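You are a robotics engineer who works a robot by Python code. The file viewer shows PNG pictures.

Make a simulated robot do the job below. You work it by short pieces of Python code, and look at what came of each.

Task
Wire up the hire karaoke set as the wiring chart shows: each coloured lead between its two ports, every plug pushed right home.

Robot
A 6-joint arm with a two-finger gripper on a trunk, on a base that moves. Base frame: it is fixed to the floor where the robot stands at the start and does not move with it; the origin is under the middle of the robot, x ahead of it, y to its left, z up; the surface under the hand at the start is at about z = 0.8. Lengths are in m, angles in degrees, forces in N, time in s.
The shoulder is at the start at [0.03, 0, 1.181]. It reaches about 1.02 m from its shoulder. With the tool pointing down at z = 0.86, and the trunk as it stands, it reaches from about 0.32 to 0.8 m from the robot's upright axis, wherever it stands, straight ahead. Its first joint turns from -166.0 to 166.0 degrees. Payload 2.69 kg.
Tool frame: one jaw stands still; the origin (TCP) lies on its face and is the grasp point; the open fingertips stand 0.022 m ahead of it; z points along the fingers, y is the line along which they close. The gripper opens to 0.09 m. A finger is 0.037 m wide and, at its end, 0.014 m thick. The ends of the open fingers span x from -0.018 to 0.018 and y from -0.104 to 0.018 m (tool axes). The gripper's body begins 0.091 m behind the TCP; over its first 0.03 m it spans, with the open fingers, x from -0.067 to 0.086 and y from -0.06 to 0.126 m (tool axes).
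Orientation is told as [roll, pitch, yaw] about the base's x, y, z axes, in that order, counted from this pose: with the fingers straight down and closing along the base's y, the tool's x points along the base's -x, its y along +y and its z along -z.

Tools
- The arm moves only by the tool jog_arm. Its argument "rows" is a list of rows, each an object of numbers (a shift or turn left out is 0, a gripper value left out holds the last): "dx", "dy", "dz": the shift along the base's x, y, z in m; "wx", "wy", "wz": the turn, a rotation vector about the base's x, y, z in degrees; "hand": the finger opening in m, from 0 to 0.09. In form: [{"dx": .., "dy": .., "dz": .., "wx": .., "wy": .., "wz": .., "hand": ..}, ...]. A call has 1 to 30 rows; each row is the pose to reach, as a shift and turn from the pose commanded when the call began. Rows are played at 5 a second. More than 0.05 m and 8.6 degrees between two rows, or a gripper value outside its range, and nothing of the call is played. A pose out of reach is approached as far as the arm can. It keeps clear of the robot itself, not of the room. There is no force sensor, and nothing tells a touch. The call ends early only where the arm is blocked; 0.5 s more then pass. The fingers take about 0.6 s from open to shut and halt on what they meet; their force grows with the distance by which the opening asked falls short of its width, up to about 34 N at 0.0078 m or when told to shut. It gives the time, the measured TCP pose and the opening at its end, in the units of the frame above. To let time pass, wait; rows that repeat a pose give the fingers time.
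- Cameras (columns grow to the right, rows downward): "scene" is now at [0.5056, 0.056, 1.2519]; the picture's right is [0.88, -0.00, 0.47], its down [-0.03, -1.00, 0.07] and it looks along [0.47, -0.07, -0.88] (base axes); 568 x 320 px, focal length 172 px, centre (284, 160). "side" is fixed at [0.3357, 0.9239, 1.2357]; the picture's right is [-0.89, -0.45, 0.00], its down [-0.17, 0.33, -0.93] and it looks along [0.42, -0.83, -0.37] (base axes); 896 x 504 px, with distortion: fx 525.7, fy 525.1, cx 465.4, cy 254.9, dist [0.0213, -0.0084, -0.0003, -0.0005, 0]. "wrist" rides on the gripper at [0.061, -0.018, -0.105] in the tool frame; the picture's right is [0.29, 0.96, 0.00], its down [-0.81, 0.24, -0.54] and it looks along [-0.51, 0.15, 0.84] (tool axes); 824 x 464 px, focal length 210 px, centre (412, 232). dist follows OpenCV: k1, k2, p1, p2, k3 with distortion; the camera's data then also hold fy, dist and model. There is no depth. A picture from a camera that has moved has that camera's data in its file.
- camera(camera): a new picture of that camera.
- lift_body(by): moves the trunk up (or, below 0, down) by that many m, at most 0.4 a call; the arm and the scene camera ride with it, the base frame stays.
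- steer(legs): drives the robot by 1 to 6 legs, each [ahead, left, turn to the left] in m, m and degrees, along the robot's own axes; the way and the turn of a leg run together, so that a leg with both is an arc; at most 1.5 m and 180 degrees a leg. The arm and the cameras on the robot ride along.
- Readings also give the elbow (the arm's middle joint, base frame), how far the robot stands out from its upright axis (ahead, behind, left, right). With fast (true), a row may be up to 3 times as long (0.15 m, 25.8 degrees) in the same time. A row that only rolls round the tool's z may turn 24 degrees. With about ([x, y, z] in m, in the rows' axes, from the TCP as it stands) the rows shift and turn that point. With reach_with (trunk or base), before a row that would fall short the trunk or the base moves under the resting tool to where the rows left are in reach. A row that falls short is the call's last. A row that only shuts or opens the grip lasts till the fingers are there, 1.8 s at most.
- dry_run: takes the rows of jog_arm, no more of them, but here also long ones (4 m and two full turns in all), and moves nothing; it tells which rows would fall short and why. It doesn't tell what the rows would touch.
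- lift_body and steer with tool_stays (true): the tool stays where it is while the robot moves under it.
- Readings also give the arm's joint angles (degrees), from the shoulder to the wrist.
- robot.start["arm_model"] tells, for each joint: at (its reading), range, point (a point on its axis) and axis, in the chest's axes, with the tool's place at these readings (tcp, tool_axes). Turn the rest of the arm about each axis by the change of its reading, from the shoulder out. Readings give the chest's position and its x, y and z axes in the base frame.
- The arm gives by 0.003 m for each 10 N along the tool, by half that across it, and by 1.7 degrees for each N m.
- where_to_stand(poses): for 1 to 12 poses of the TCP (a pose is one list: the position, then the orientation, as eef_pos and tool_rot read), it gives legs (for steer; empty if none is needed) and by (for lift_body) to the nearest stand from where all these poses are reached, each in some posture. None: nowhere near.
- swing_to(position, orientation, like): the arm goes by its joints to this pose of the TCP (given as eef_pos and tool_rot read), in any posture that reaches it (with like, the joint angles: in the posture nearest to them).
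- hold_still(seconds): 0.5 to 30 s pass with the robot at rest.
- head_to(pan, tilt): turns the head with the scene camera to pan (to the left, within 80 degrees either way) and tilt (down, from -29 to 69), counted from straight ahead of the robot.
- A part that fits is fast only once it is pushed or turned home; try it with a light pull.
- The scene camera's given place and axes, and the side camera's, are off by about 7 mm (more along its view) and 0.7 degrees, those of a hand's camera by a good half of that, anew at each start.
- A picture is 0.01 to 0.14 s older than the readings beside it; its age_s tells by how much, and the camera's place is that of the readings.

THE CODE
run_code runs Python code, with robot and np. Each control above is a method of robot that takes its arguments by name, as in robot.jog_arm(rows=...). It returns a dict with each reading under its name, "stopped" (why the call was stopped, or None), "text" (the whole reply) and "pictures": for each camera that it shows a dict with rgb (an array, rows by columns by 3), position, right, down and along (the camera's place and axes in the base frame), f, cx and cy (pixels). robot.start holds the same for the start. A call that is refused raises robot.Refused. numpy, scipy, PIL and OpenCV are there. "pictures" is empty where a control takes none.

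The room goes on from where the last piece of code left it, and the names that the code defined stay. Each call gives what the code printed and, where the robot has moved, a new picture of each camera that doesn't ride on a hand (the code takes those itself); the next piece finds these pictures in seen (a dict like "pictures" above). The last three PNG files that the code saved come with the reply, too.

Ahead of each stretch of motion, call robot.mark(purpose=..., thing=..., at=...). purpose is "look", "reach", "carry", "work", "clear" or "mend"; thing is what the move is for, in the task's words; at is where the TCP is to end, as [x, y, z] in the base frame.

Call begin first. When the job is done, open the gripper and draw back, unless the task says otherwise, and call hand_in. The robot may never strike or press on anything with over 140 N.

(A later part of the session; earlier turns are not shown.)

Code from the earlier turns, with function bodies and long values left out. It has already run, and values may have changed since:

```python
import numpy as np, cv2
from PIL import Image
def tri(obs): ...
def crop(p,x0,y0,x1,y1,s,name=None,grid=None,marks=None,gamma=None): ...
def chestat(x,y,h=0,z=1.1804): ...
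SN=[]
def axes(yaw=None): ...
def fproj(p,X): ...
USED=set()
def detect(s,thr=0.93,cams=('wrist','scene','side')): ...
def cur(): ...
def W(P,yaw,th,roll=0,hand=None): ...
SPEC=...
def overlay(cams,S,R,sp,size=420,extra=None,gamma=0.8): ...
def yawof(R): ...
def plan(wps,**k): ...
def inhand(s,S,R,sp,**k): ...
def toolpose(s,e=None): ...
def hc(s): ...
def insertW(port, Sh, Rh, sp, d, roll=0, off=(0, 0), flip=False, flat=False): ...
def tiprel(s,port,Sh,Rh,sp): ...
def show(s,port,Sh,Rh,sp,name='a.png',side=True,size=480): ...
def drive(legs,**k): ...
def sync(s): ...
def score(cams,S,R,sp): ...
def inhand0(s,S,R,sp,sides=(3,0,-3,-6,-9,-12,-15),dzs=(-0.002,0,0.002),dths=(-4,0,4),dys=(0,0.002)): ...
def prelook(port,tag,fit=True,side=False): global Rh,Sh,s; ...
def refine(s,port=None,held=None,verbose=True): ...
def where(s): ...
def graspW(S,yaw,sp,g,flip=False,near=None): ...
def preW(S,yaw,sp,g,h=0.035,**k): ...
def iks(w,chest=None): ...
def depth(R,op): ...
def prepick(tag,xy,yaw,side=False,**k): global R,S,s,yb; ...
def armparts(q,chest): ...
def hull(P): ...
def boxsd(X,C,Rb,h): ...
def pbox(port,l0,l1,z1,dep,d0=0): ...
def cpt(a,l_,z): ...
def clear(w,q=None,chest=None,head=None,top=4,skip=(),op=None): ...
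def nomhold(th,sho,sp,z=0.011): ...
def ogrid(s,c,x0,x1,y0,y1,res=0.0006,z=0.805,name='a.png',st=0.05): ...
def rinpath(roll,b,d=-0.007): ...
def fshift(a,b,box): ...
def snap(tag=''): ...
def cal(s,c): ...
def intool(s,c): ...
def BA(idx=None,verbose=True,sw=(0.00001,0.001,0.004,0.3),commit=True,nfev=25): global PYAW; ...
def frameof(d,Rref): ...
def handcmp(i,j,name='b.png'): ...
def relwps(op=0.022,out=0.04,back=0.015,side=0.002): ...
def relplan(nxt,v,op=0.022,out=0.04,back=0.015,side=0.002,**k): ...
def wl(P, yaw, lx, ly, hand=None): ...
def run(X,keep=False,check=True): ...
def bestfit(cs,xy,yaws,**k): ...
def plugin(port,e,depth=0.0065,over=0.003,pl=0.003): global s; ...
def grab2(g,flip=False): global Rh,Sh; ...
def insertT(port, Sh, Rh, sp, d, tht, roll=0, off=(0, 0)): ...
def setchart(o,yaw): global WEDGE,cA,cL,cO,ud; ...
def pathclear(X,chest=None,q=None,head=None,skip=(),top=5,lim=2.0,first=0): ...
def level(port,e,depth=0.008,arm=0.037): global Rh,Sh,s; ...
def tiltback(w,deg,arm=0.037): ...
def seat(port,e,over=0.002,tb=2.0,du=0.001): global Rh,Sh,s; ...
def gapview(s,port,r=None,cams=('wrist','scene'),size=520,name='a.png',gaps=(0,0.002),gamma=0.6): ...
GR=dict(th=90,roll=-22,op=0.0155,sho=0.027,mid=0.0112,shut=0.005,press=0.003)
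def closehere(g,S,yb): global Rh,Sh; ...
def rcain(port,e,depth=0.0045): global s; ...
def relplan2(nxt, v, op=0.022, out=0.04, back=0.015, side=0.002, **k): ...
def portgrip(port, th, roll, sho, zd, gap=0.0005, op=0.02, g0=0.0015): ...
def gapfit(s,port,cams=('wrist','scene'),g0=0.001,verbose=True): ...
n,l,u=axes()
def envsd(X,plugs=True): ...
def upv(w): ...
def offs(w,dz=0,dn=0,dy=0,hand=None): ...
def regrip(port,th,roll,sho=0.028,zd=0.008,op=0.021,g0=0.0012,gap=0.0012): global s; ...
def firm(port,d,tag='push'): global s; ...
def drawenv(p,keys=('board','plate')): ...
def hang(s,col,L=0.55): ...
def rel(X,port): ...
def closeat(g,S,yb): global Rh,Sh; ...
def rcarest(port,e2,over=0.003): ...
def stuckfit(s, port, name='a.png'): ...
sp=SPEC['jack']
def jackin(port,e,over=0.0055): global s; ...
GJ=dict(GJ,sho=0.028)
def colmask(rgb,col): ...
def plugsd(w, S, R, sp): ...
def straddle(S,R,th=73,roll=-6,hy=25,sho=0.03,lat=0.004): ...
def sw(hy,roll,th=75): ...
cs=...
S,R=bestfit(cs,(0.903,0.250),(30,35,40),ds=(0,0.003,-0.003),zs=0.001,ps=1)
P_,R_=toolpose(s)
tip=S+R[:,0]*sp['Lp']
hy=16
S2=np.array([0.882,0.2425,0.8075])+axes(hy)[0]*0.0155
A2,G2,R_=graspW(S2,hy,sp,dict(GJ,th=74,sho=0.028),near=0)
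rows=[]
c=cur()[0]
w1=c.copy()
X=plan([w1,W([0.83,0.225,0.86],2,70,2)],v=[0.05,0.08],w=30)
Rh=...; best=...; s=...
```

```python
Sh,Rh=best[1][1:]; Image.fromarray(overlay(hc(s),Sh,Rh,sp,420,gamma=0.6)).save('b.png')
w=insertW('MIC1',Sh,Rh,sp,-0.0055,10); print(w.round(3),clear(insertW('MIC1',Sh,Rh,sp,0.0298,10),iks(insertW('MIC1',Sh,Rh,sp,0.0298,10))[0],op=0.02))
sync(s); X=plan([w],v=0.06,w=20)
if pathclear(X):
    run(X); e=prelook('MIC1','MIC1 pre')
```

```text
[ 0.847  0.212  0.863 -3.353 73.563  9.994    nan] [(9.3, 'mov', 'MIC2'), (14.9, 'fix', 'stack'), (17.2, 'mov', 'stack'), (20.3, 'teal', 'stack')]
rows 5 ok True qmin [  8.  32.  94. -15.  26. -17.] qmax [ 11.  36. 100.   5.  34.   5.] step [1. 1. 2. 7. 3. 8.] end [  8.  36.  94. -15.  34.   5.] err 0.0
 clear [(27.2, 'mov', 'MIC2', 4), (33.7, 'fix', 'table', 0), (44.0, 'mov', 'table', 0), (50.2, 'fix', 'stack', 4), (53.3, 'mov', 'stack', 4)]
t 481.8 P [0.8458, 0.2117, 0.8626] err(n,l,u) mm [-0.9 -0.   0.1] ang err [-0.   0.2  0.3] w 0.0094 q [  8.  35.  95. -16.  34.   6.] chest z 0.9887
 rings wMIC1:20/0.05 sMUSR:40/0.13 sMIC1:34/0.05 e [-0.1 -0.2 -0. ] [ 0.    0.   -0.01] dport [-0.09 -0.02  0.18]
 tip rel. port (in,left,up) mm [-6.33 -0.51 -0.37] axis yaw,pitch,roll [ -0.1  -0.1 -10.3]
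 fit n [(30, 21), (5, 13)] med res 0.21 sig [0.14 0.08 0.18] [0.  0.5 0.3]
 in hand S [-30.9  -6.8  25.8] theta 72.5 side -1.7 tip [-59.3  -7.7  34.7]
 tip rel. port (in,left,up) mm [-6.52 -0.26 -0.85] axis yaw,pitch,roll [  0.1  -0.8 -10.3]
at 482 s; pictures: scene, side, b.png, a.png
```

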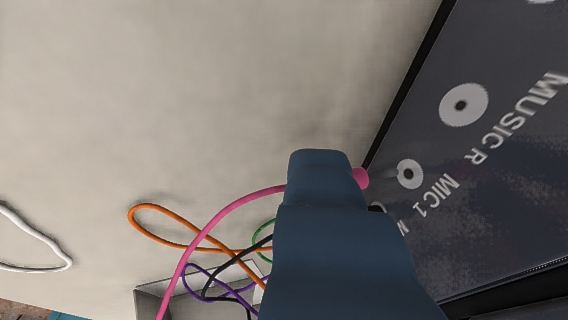

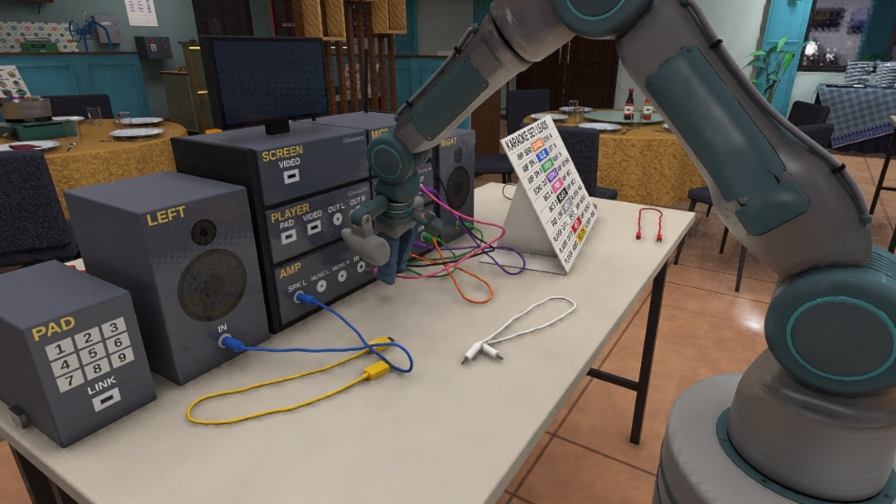

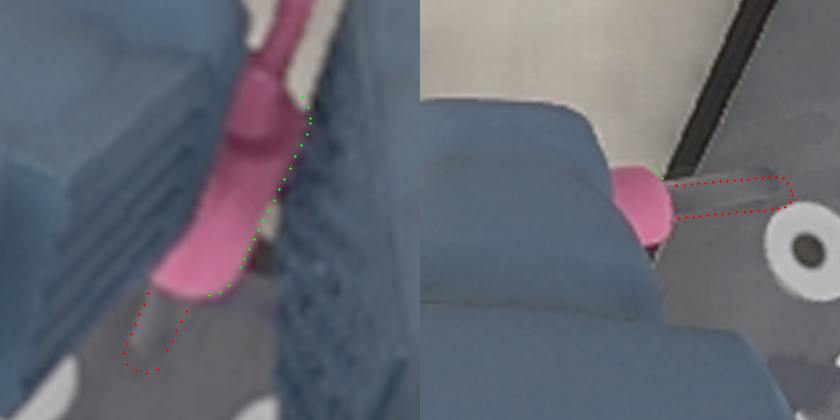

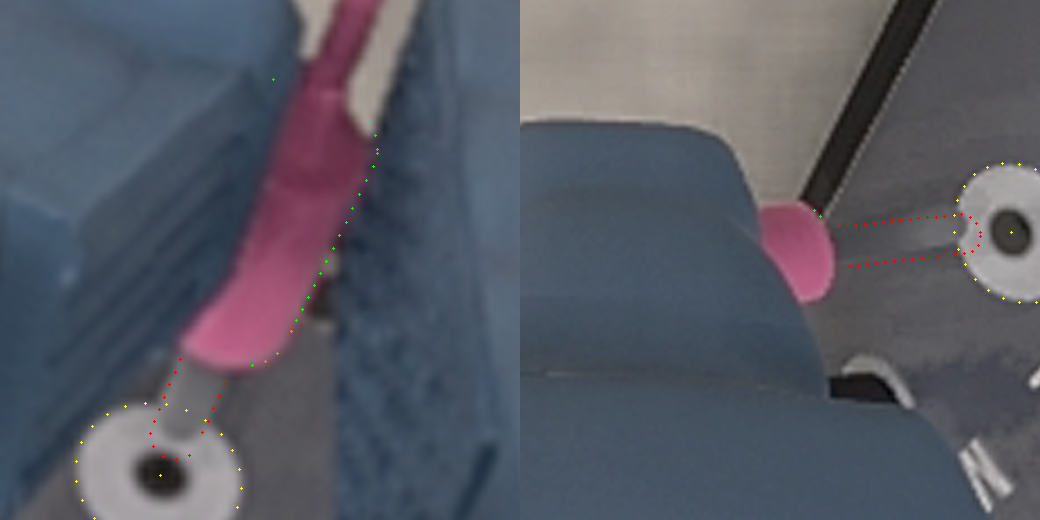

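```python
P_,R_=toolpose(s); T_=P_+R_@(Sh+Rh[:,0]*sp['Lp']); ims=[]
for c in('wrist','scene'):
    p=cal(s,c); uv=fproj(p,T_[None])[0]; print(c,uv); x0,y0=int(uv[0])-(18 if c=='wrist' else 40),int(uv[1])-(36 if c=='wrist' else 24)
    im=crop(p,x0,y0,x0+50,y0+50,14,grid=5,marks=[(uv[0],uv[1])]); ims.append(im)
Image.fromarray(np.hstack(ims)).save('a.png')
# same on the previous pink plug for comparison
x=[z for z in SN if z['tag']=='MA pre'][-1]; ims=[]
for c,(x0,y0) in(('wrist',(372,222)),('scene',(350,153))): ims.append(crop(cal(x,c),x0,y0,x0+50,y0+50,14,grid=5))
Image.fromarray(np.hstack(ims)).save('b.png')
```

```text
wrist [388.9022 261.6771]
scene [399.1683 173.5324]
at 482 s; pictures: a.png, b.png
```

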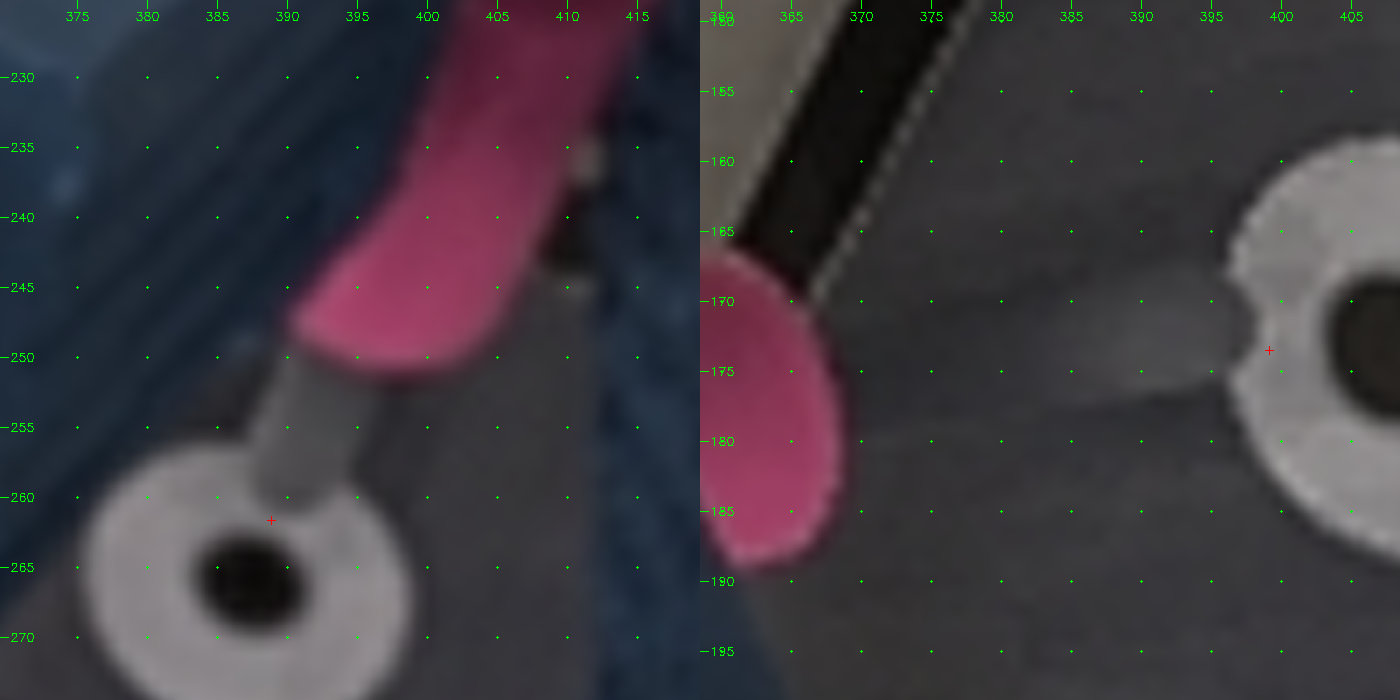

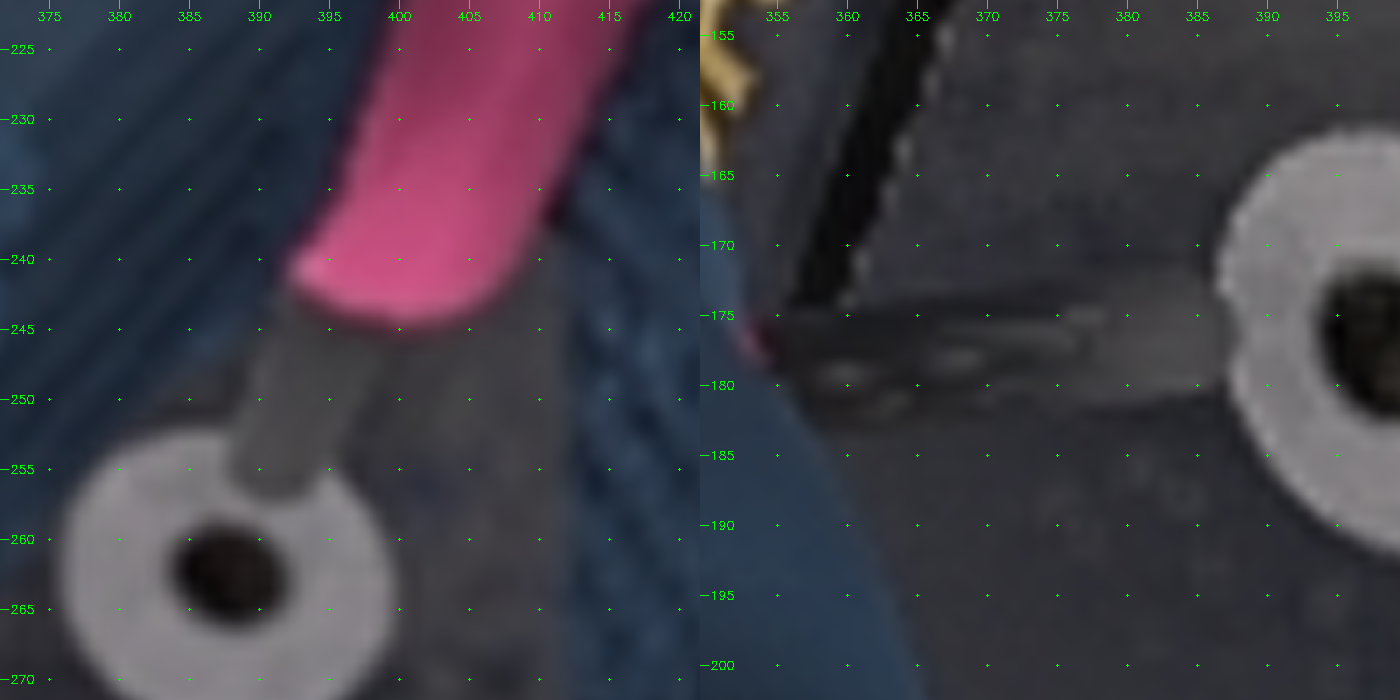

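```python
X_,r_=tri([(cal(s,'wrist'),np.array([390.4,258.2])),(cal(s,'scene'),np.array([394.4,172.0]))]); print(rel(X_,'MIC1'),r_)
ct=R_.T@(X_-P_); print('in tool',ct*1000, 'model',(Sh+Rh[:,0]*(sp['Lp']-0.003))*1000)
x=[z for z in SN if z['tag']=='MA pre'][-1]; X2,r2=tri([(cal(x,'wrist'),np.array([391.1,254.5])),(cal(x,'scene'),np.array([384.0,176.0]))]); print('MA check',rel(X2,'MA'),r2)
d=ct-Sh; print(np.linalg.norm(d)); d/=np.linalg.norm(d); Rn=frameof(d,Rh); Sn=ct-d*(sp['Lp']-0.003)
Sn,Rn=inhand(s,Sn,Rn,sp,rngs=(1.2,1.0),sig=(0.001,0.001,0.001,0.01,2,2)); e=tiprel(s,'MIC1',Sn,Rn,sp); show(s,'MIC1',Sn,Rn,sp,side=False,size=520)
```

```text
[-9.2 -0.3 -2.9] [array([-0.1,  0.2]), array([-0.3, -0.2])]
in tool [-56.2536  -7.2899  35.8179] model [-56.4656  -7.6536  33.7839]
MA check [-9.9  0.4 -2.6] [array([-0.,  0.]), array([-0., -0.])]
0.027272889833006422
 fit n [(30, 19), (3, 39)] med res 0.19 sig [0.19 0.06 0.14] [0.  0.3 0.2]
 in hand S [-30.7  -6.9  25.7] theta 67.3 side -1.2 tip [-58.2  -7.5  37.2]
 tip rel. port (in,left,up) mm [-6.88 -0.55 -3.61] axis yaw,pitch,roll [ -0.3  -6.  -10.3]
at 482 s; pictures: a.png
```

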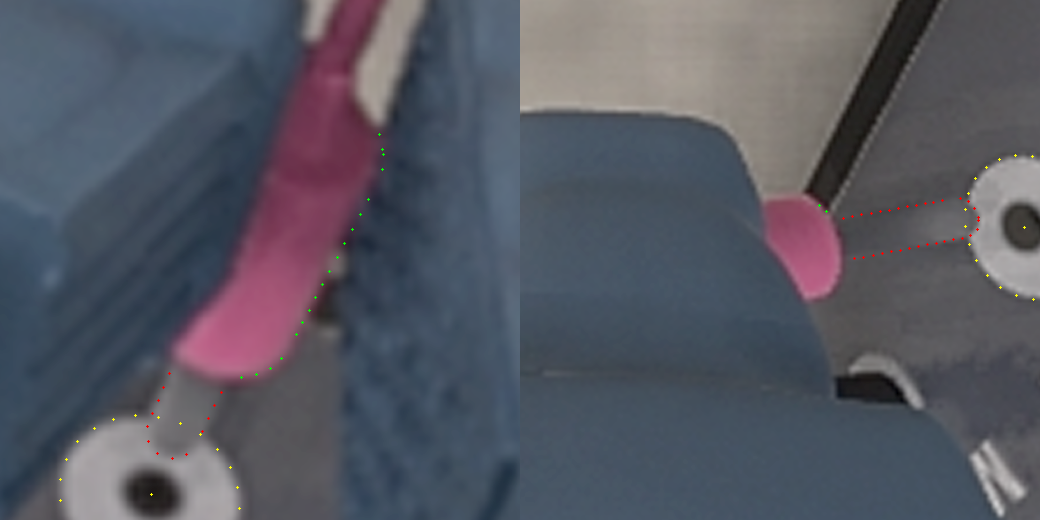

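```python
Sh,Rh=Sn,Rn; sync(s); w=insertW('MIC1',Sh,Rh,sp,-0.004,10); X=plan([w],v=0.04,w=15,ta=0.3)
if pathclear(X):
    run(X); e=prelook('MIC1','MIC1 pre2'); Image.open('a.png').save('d.png')
    if np.hypot(*e[1:])<0.003:
        lag=jackin('MIC1',e,over=0.006)
```

```text
rows 4 ok True qmin [  8.  34.  95. -19.  24.   6.] qmax [  8.  35.  99. -16.  34.   9.] step [0. 1. 2. 1. 4. 2.] end [  8.  34.  99. -19.  24.   9.] err 0.0
 clear [(26.1, 'mov', 'MIC2', 3), (31.0, 'fix', 'table', 3), (45.9, 'mov', 'table', 3), (48.2, 'fix', 'stack', 3), (52.6, 'mov', 'stack', 3)]
t 483.1 P [0.8461, 0.2114, 0.8588] err(n,l,u) mm [-1.   0.  -0.1] ang err [-0.   0.1 -0.3] w 0.0094 q [  8.  34. 100. -18.  24.   8.] chest z 0.9887
 rings wMIC1:20/0.09 sMUSR:39/0.09 sMIC1:33/0.06 e [-0.  -0.2  0.1] [-0.   -0.01 -0.01] dport [-0.11  0.03  0.05]
 tip rel. port (in,left,up) mm [-4.86  0.23  0.66] axis yaw,pitch,roll [ 0.1  0.  -9.6]
 fit n [(32, 21), (2, 42)] med res 0.13 sig [0.18 0.05 0.14] [0.  0.3 0.2]
 in hand S [-30.6  -6.9  25.6] theta 67.8 side -0.5 tip [-58.1  -7.1  36.9]
 tip rel. port (in,left,up) mm [-5.03  0.64  0.87] axis yaw,pitch,roll [ 1.   0.4 -9.6]
t 484.4 P [0.8579, 0.2092, 0.8575] err(n,l,u) mm [ 0.4 -0.4 -0.4] ang err [0. 0. 0.] w 0.0093 q [  8.  35.  97. -17.  25.   8.] chest z 0.9887
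 tip rel. port (in,left,up) mm [ 7.34  0.45 -0.83] axis yaw,pitch,roll [ 1.   0.4 -9.5]
 in hand S [-31.   -6.8  25.5] theta 69.7 side -0.5 tip [-58.9  -7.1  35.9]
 slip mm -0.3
t 486.1 P [0.88, 0.2084, 0.8579] err(n,l,u) mm [-7.   0.9 -0. ] ang err [-0.   0.9  0.1] w 0.0093 q [  8.  38.  91. -16.  29.   6.] chest z 0.9893
 tip rel. port (in,left,up) mm [29.1   0.73 -0.95] axis yaw,pitch,roll [ 0.7 -0.5 -9.6]
 pressing by mm 6.5 w 0.0093 [(14.9, 'fix', 'stack'), (17.8, 'mov', 'MIC2')]
at 486 s; pictures: scene, side, c.png, a.png, b.png
```

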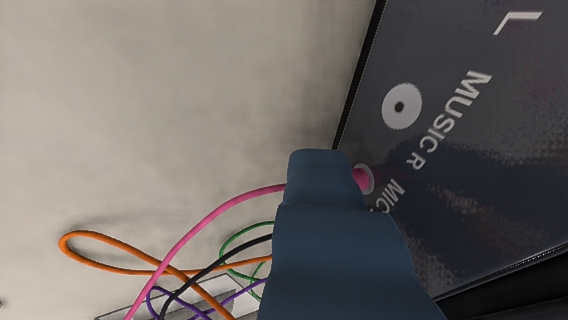

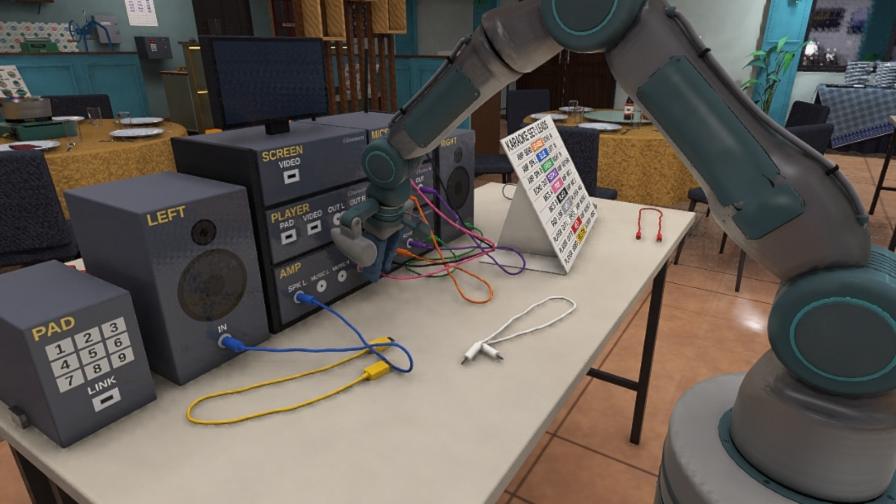

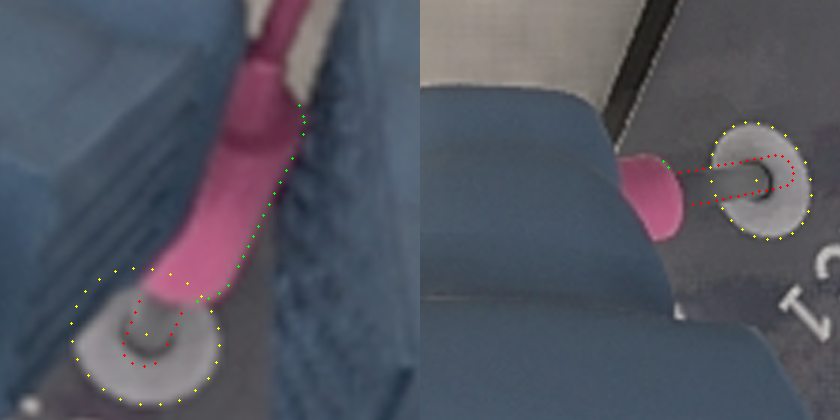

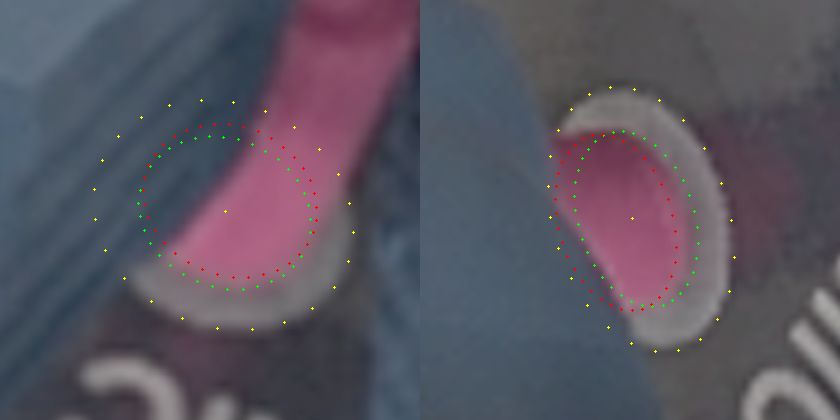

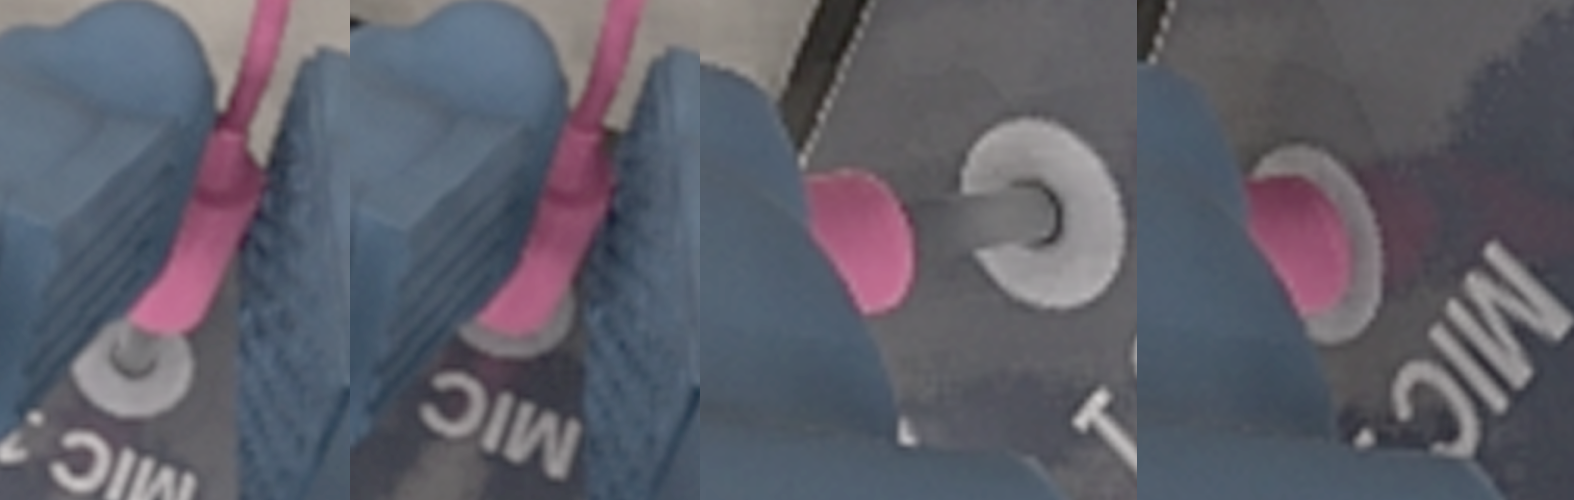

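```python
gapfit(s,'MIC1'); mv,lag=firm('MIC1',0.002,'push2'); Image.open('a.png').save('b.png'); print(s['r']['width'])
mv,lag=firm('MIC1',-lag-0.002,'pull'); USED.add('MIC1')
```

```text
gap MIC1 {'wrist': 0.94, 'scene': 0.68}
t 486.5 P [0.88, 0.2085, 0.8578] err(n,l,u) mm [-9.   1.  -0.1] ang err [-0.   0.9  0.1] w 0.0093 q [  8.  38.  91. -16.  29.   6.] chest z 0.9893
 gap MIC1 {'wrist': 0.39, 'scene': 0.22}
 moved mm 0.42 lag 8.1
0.0093
t 487.3 P [0.8798, 0.2084, 0.8578] err(n,l,u) mm [ 0.9  0.8 -0.1] ang err [0.1 0.3 0.1] w 0.0093 q [  8.  38.  92. -16.  28.   6.] chest z 0.9896
 gap MIC1 {'wrist': 0.92, 'scene': 0.16}
 moved mm 0.05 lag -2.1
at 487 s; pictures: scene, side, b.png, a.png
```

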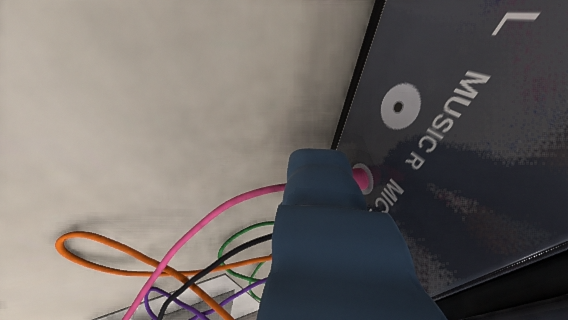

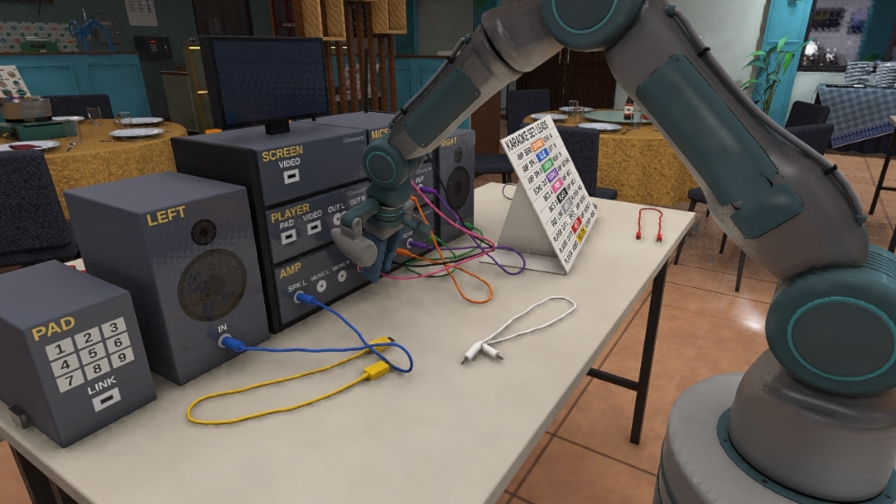

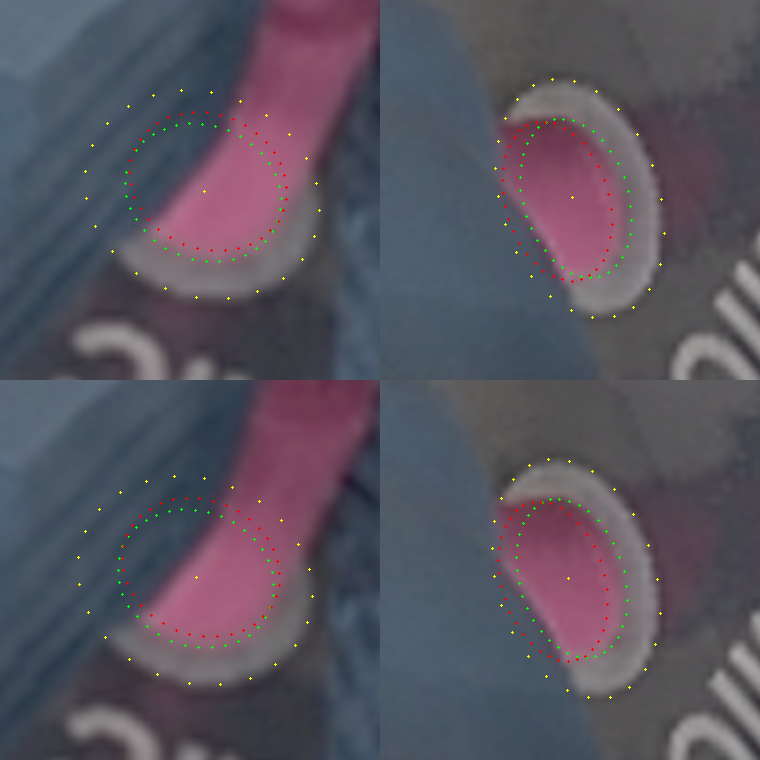

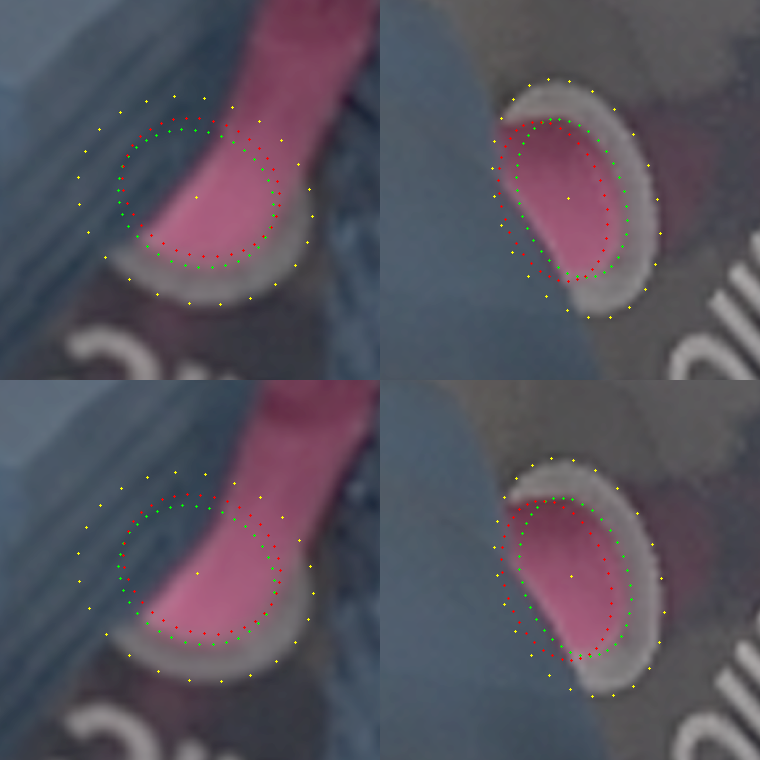

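```python
sp=SPEC['rca']
x=[z for z in SN if z['tag']=='pink hang'][0]; 
a=ogrid(x,'scene',0.36,0.66,-0.62,0.1,res=0.0008,name=None); b=ogrid(s,'side',0.36,0.66,-0.62,0.1,res=0.0008,name=None); Image.fromarray(np.vstack([a,b])).save('a.png')
for xy in ((0.497,-0.32),(0.452,-0.335)):
    S,R=bestfit([cal(x,'scene'),cal(s,'side')],xy,(90,100),ds=(0,0.006,-0.006)); A,G,R_=graspW(S,yawof(R),sp,GR,near=90)
    for by in (0.337,0.28,0.22,0.15):
        ch=chestat(0.178,by,0,0.99); qs=[z for z in iks(G,ch) if z[4]>0]; print(by,None if not qs else (qs[0].round(0),clear(G,qs[0],ch,skip=('table',),top=2)))
```

```text
plug [ 0.4939 -0.3273  0.807 ] yaw 96.7 pitch 0.0 [9.0, 9.0, 8.5, 8.5, 7.7]
0.337 (array([  61.,   76.,   23.,  -20.,   90., -156.]), [(61.1, 'body', 'board'), (65.2, 'mov', 'board')])
0.28 (array([  59.,   61.,   54.,  -21.,   76., -149.]), [(61.1, 'body', 'board'), (65.2, 'mov', 'board')])
0.22 (array([  56.,   52.,   71.,  -21.,   69., -143.]), [(61.1, 'body', 'board'), (65.2, 'mov', 'board')])
0.15 (array([  53.,   45.,   86.,  -21.,   63., -137.]), [(61.1, 'body', 'board'), (65.2, 'mov', 'board')])
 plug [ 0.4474 -0.3396  0.8071] yaw 97.6 pitch -0.4 [9.1, 8.1, 7.4, 7.3, 6.9]
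0.337 (array([  64.,   70.,   34.,  -21.,   83., -158.]), [(101.8, 'body', 'board'), (106.0, 'mov', 'board')])
0.28 (array([  62.,   58.,   59.,  -22.,   72., -152.]), [(101.8, 'body', 'board'), (106.0, 'mov', 'board')])
0.22 (array([  60.,   50.,   76.,  -23.,   65., -146.]), [(101.8, 'body', 'board'), (106.0, 'mov', 'board')])
0.15 (array([  57.,   42.,   90.,  -23.,   59., -140.]), [(101.8, 'body', 'board'), (106.0, 'mov', 'board')])
at 487 s; pictures: a.png
```

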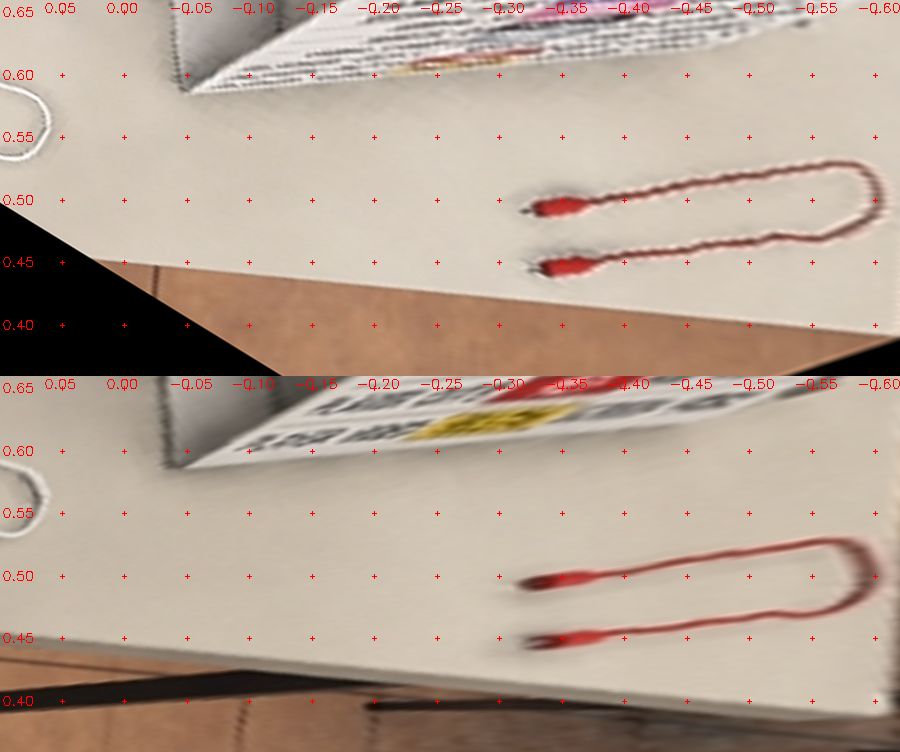

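```python
X=relplan2([W([0.80,0.26,0.92],5,76,4,0.0155),W([0.60,0.20,0.94],40,88,-12,0.0155)],v=[0.2,0.25],op=0.022,out=0.028,back=0.014,w=60)
if pathclear(X,first=4):
    robot.mark(purpose='reach',thing='red lead, first plug',at=[0.445,-0.366,0.82])
    run(X); s=snap('MIC1 after'); drive([[0.0,-0.08,0.0]])
    S=np.array([0.4474,-0.3396,0.8065]); yb=97.6; pre=preW(S,yb,sp,GR,near=90)
    X=plan([W([0.50,-0.10,0.93],80,90,-20),pre],v=[0.25,0.2],w=60)
    if pathclear(X):
        run(X); prepick('red1 pre',S[:2],yb); Image.fromarray(s['wrist']['rgb']).save('b.png'); where(s)
```

```text
rows 13 ok True qmin [  7.  14.  92. -16.  28. -68.] qmax [ 23.  38. 114.  11.  62.   7.] step [ 4.  4.  4.  7.  6. 14.] end [ 23.  14. 114.   8.  62. -68.] err 0.0
 clear [(14.5, 'fix', 'MIC1', 4), (20.3, 'mov', 'MIC1', 4), (28.1, 'mov', 'MIC2', 4), (29.0, 'fix', 'stack', 4), (31.7, 'mov', 'stack', 4)]
t 490.4 P [0.6017, 0.1992, 0.9416] err(n,l,u) mm [ 1.8 -0.6  1.6] ang err [ 0.2 -0.2 -0.1] w 0.0148 q [ 23.  14. 114.   8.  62. -68.] chest z 0.9881
t 491.7 P [0.6009, 0.1195, 0.9416] rot [12.2, -2.1, 39.7] w 0.0148 q [23.1, 14.0, 0.0, 113.7, 8.3, 62.4, -67.8] base [0.1759, 0.2565, -0.3] chest z 0.988 stopped None
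rows 15 ok True qmin [  23.   14.   62.  -21.   62. -150.] qmax [ 60.  53. 114.   8.  74. -68.] step [ 4.  4.  6.  4.  2. 10.] end [  60.   53.   62.  -21.   74. -150.] err 0.0
 clear [(29.0, 'mov', 'table', 14), (37.1, 'fix', 'table', 14), (60.9, 'body', 'board', 3), (63.4, 'mov', 'board', 3), (75.9, 'body', 'wedge', 4)]
t 495.1 P [0.4627, -0.3651, 0.8543] err(n,l,u) mm [-0.6 -0.4 -2.1] ang err [-0.1 -0.3  0.2] w 0.0148 q [  60.   52.   63.  -21.   74. -151.] chest z 0.9892
 plug [ 0.4476 -0.3342  0.8062] yaw 96.9 pitch 1.1 scores [24.1, 23.3, 20.5, 11.4, 11.3]
 tool [ 0.4623 -0.3659  0.8551] cmd None par [ 97.7  89.6 -21.8] w 0.0148
at 495 s; pictures: scene, side, a.png, b.png
```

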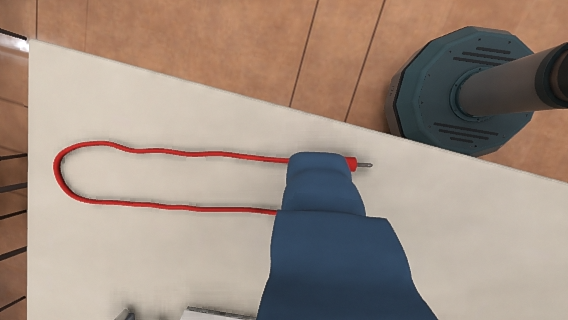

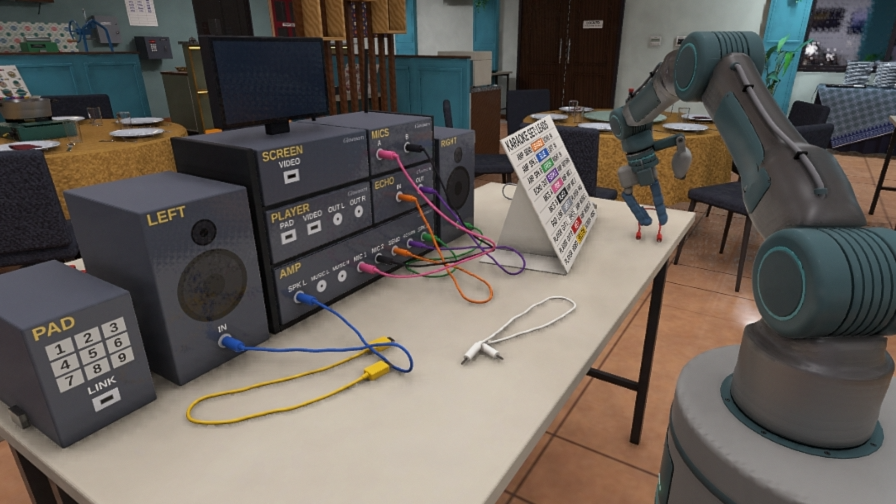

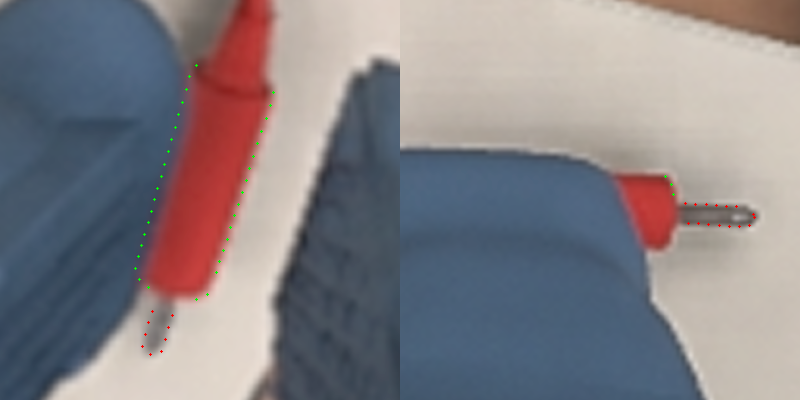

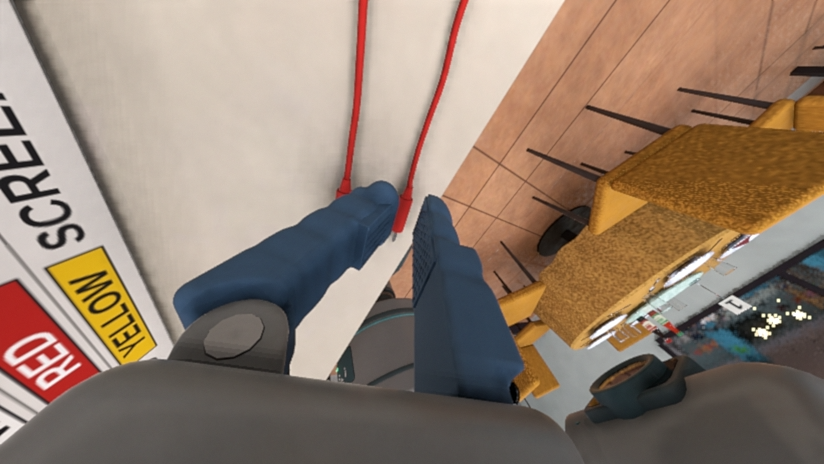

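```python
r=grab2(GR); s=snap('red1 closed'); print((Sh*1000).round(1)); Sh,Rh=inhand0(s,Sh,Rh,sp,sides=(3,0,-3,-6),dzs=(-0.002,0,0.002))
Image.fromarray(overlay(hc(s),Sh,Rh,sp,420)).save('a.png')
if r['width']>0.0068 and Sh[2]<0.0155:
    robot.mark(purpose='carry',thing='red lead to AMP MUSIC R',at=[0.87,0.26,0.855])
    c=cur()[0]; w1=c.copy(); w1[:3]+=[0.004,0.003,0.022]
    X=plan([w1,W([0.48,-0.27,0.95],92,90,-16),W([0.50,-0.05,1.04],80,88,-12),W([0.56,0.13,1.02],55,86,-8)],v=[0.07,0.16,0.18,0.18],w=50)
    if pathclear(X,skip=('table',)):
        run(X); s=snap('red1 mid'); where(s); Image.fromarray(s['wrist']['rgb']).save('b.png')
```

```text
t 502.5 P [0.45, -0.3598, 0.8211] err(n,l,u) mm [1.  1.5 3.7] ang err [ 0.1  0.3 -0.3] w 0.0076 q [  61.   53.   68.  -22.   69. -148.] chest z 0.9898
[-25.7  -5.6  13.5]
 scores [23.2, 23.2, 23.2]
 fit n [(41, 15), (0, 21)] med res 0.22 sig [0.17 0.09 0.19] [0.  0.7 0.5]
 in hand S [-26.6  -5.2  13. ] theta 91.3 side -1.9 tip [-40.   -5.7  12.7]
rows 21 ok True qmin [  23.    2.   67.  -22.   69. -148.] qmax [ 61.  54. 115.   6.  78. -80.] step [4. 4. 4. 2. 2. 8.] end [ 23.   2. 115.   6.  69. -80.] err 0.0
 clear [(102.1, 'body', 'board', 0), (106.9, 'mov', 'board', 0), (108.3, 'body', 'plate', 0), (108.4, 'body', 'wedge', 0), (109.9, 'mov', 'plate', 0)]
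t 507.2 P [0.5607, 0.131, 1.0207] err(n,l,u) mm [0.6 1.1 0.7] ang err [-0.2  0.4 -0.2] w 0.0076 q [ 22.   2. 115.   6.  70. -80.] chest z 0.9886
 tool [0.5605 0.1311 1.0213] cmd None par [54.9 86.4 -8.3] w 0.0076
at 507 s; pictures: scene, side, a.png, b.png
```

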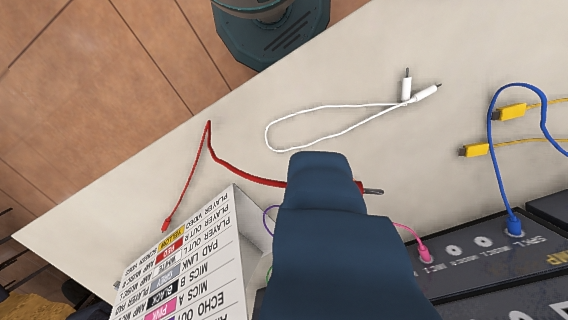

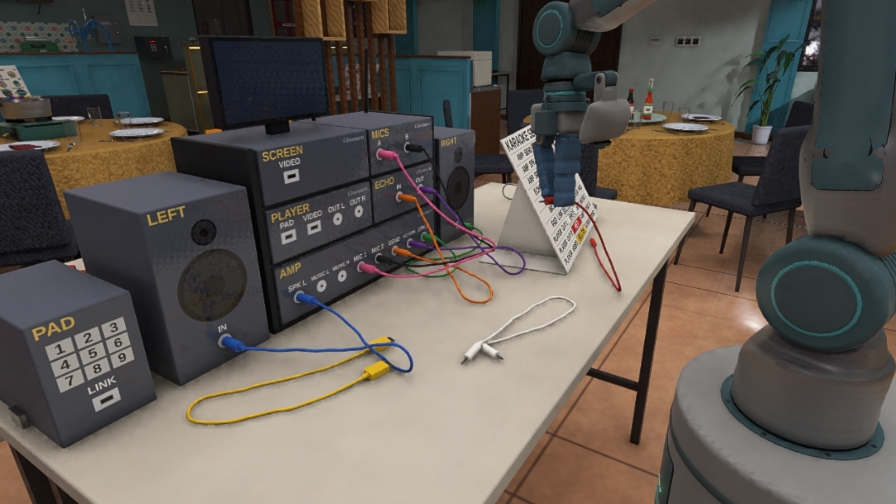

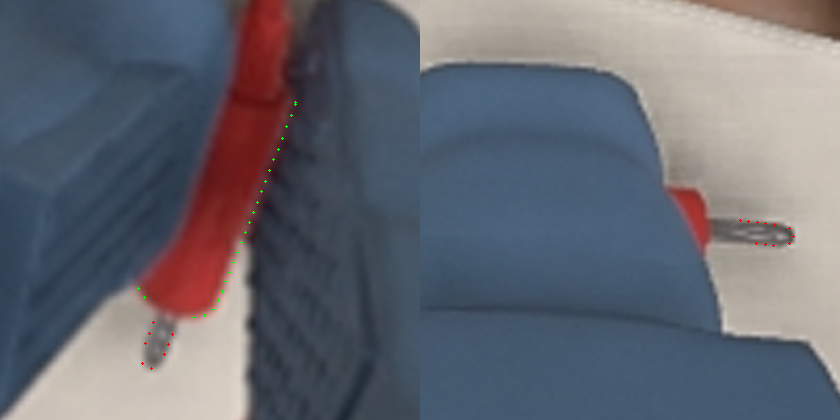

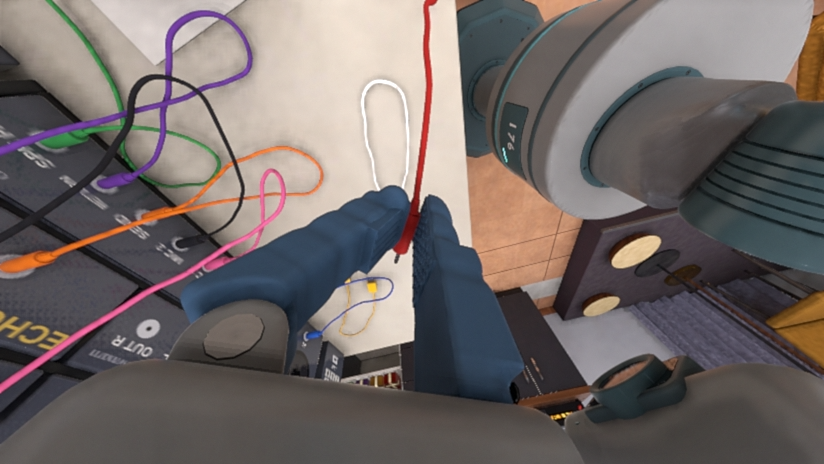

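```python
X=plan([W([0.555,0.31,1.0],40,84,-4),W([0.65,0.33,0.98],20,80,2)],v=[0.16,0.14],w=40)
if pathclear(X):
    run(X); s=snap('red1 mid2'); detect(s,0.94); refine(s,verbose=False); where(s)
    a=ogrid(s,'scene',0.42,0.80,-0.2,0.3,res=0.0008,name=None); b=ogrid(s,'side',0.42,0.80,-0.2,0.3,res=0.0008,name=None); Image.fromarray(np.hstack([a,b])).save('a.png')
```

```text
rows 12 ok True qmin [-10.  -4. 115.  -0.  46. -80.] qmax [ 22.   5. 126.   8.  70. -11.] step [5. 3. 2. 3. 3. 8.] end [-10.   5. 118.  -0.  46. -11.] err 0.0
 clear [(155.8, 'fix', 'table', 11), (165.0, 'mov', 'table', 11), (165.1, 'body', 'board', 0), (169.5, 'mov', 'board', 0), (173.6, 'cam', 'wedge', 0)]
t 510.7 P [0.6501, 0.33, 0.9835] err(n,l,u) mm [0.1 0.  3.5] ang err [0.3 0.1 0.2] w 0.0076 q [-10.   5. 119.  -0.  46. -11.] chest z 0.9888
 tool [0.6495 0.3304 0.9833] cmd None par [20.4 80.   2.1] w 0.0076
at 511 s; pictures: scene, side, a.png
```

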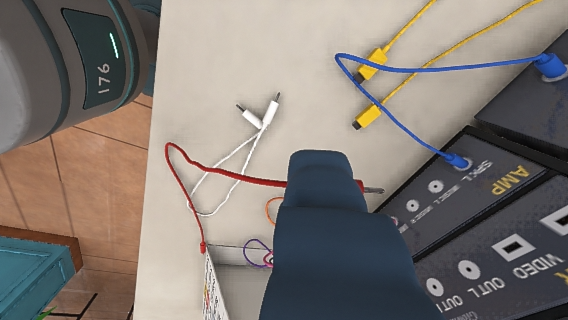

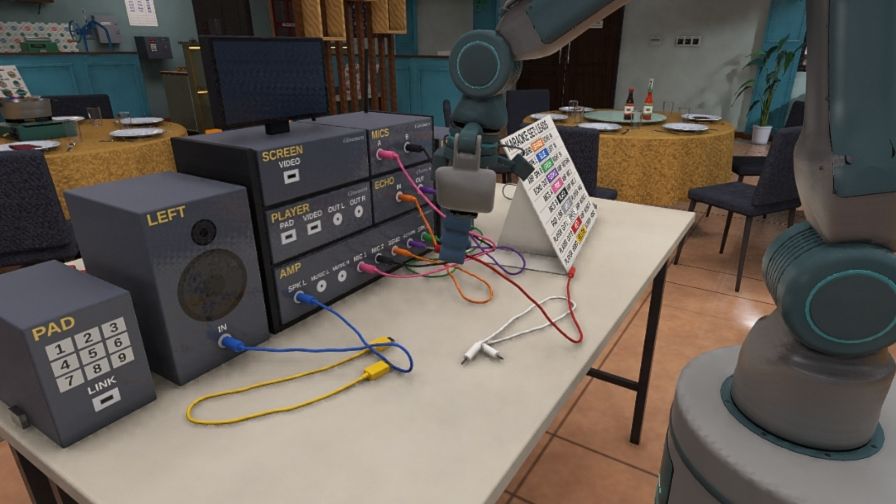

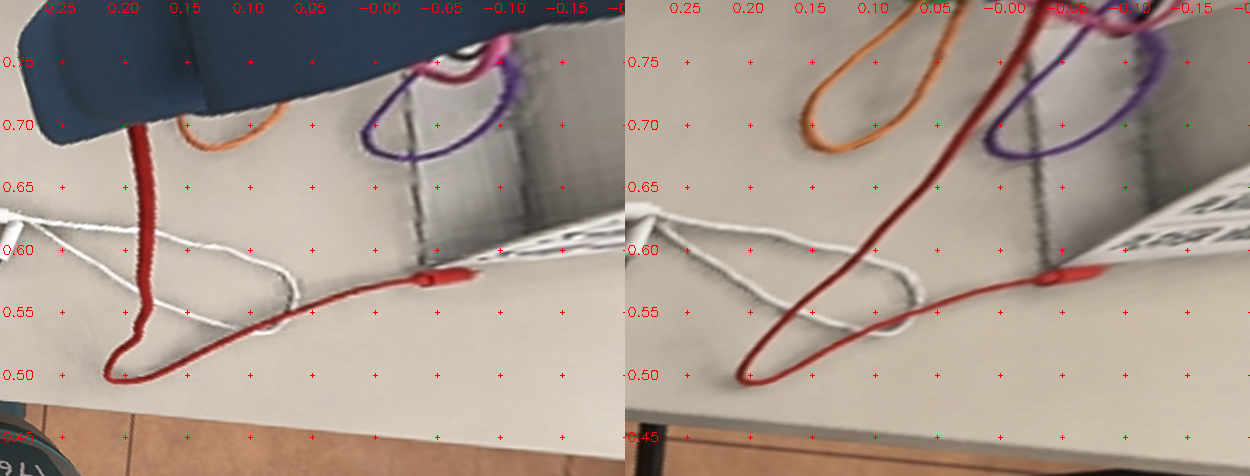

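```python
Sh,Rh=inhand0(s,Sh,Rh,sp,sides=(3,0,-3),dzs=(-0.002,0,0.002))
w=insertT('MUSR',Sh,Rh,sp,-0.005,78,8); w0=w.copy(); w0[:3]+=-n*0.035+[0,0.008,0.014]
X=plan([W([0.67,0.415,0.99],25,80,2),W([0.76,0.35,0.96],8,78,6)],v=[0.12,0.14],w=40)
if pathclear(X):
    run(X); s=snap('red1 mid3'); detect(s,0.94); refine(s,verbose=False); where(s)
    a=ogrid(s,'scene',0.42,0.80,-0.2,0.3,res=0.0008,name=None); b=ogrid(s,'side',0.42,0.80,-0.2,0.3,res=0.0008,name=None); Image.fromarray(np.hstack([a,b])).save('a.png')
```

```text
scores [22.1, 21.8, 21.8]
 fit n [(39, 15), (0, 18)] med res 0.18 sig [0.18 0.11 0.2 ] [0.  0.9 0.6]
 in hand S [-26.3  -5.2  12.8] theta 91.1 side -1.1 tip [-39.7  -5.5  12.5]
rows 11 ok True qmin [-18.   5. 102.  -9.  46. -11.] qmax [-10.  20. 119.  -0.  48.   9.] step [2. 2. 2. 2. 1. 3.] end [-12.  20. 102.  -9.  47.   9.] err 0.0
 clear [(134.7, 'fix', 'table', 10), (136.5, 'fix', 'SPKL', 10), (145.5, 'mov', 'SPKL', 10), (145.6, 'teal', 'stack', 10), (146.5, 'mov', 'table', 10)]
t 513.3 P [0.7612, 0.3491, 0.9562] err(n,l,u) mm [ 1.3 -0.8 -3.8] ang err [-0.3 -0.1 -0.3] w 0.0076 q [-12.  20. 102.  -9.  46.  10.] chest z 0.9901
 tool [0.7607 0.3501 0.9572] cmd None par [ 7.7 77.9  5.7] w 0.0076
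at 513 s; pictures: scene, side, a.png
```

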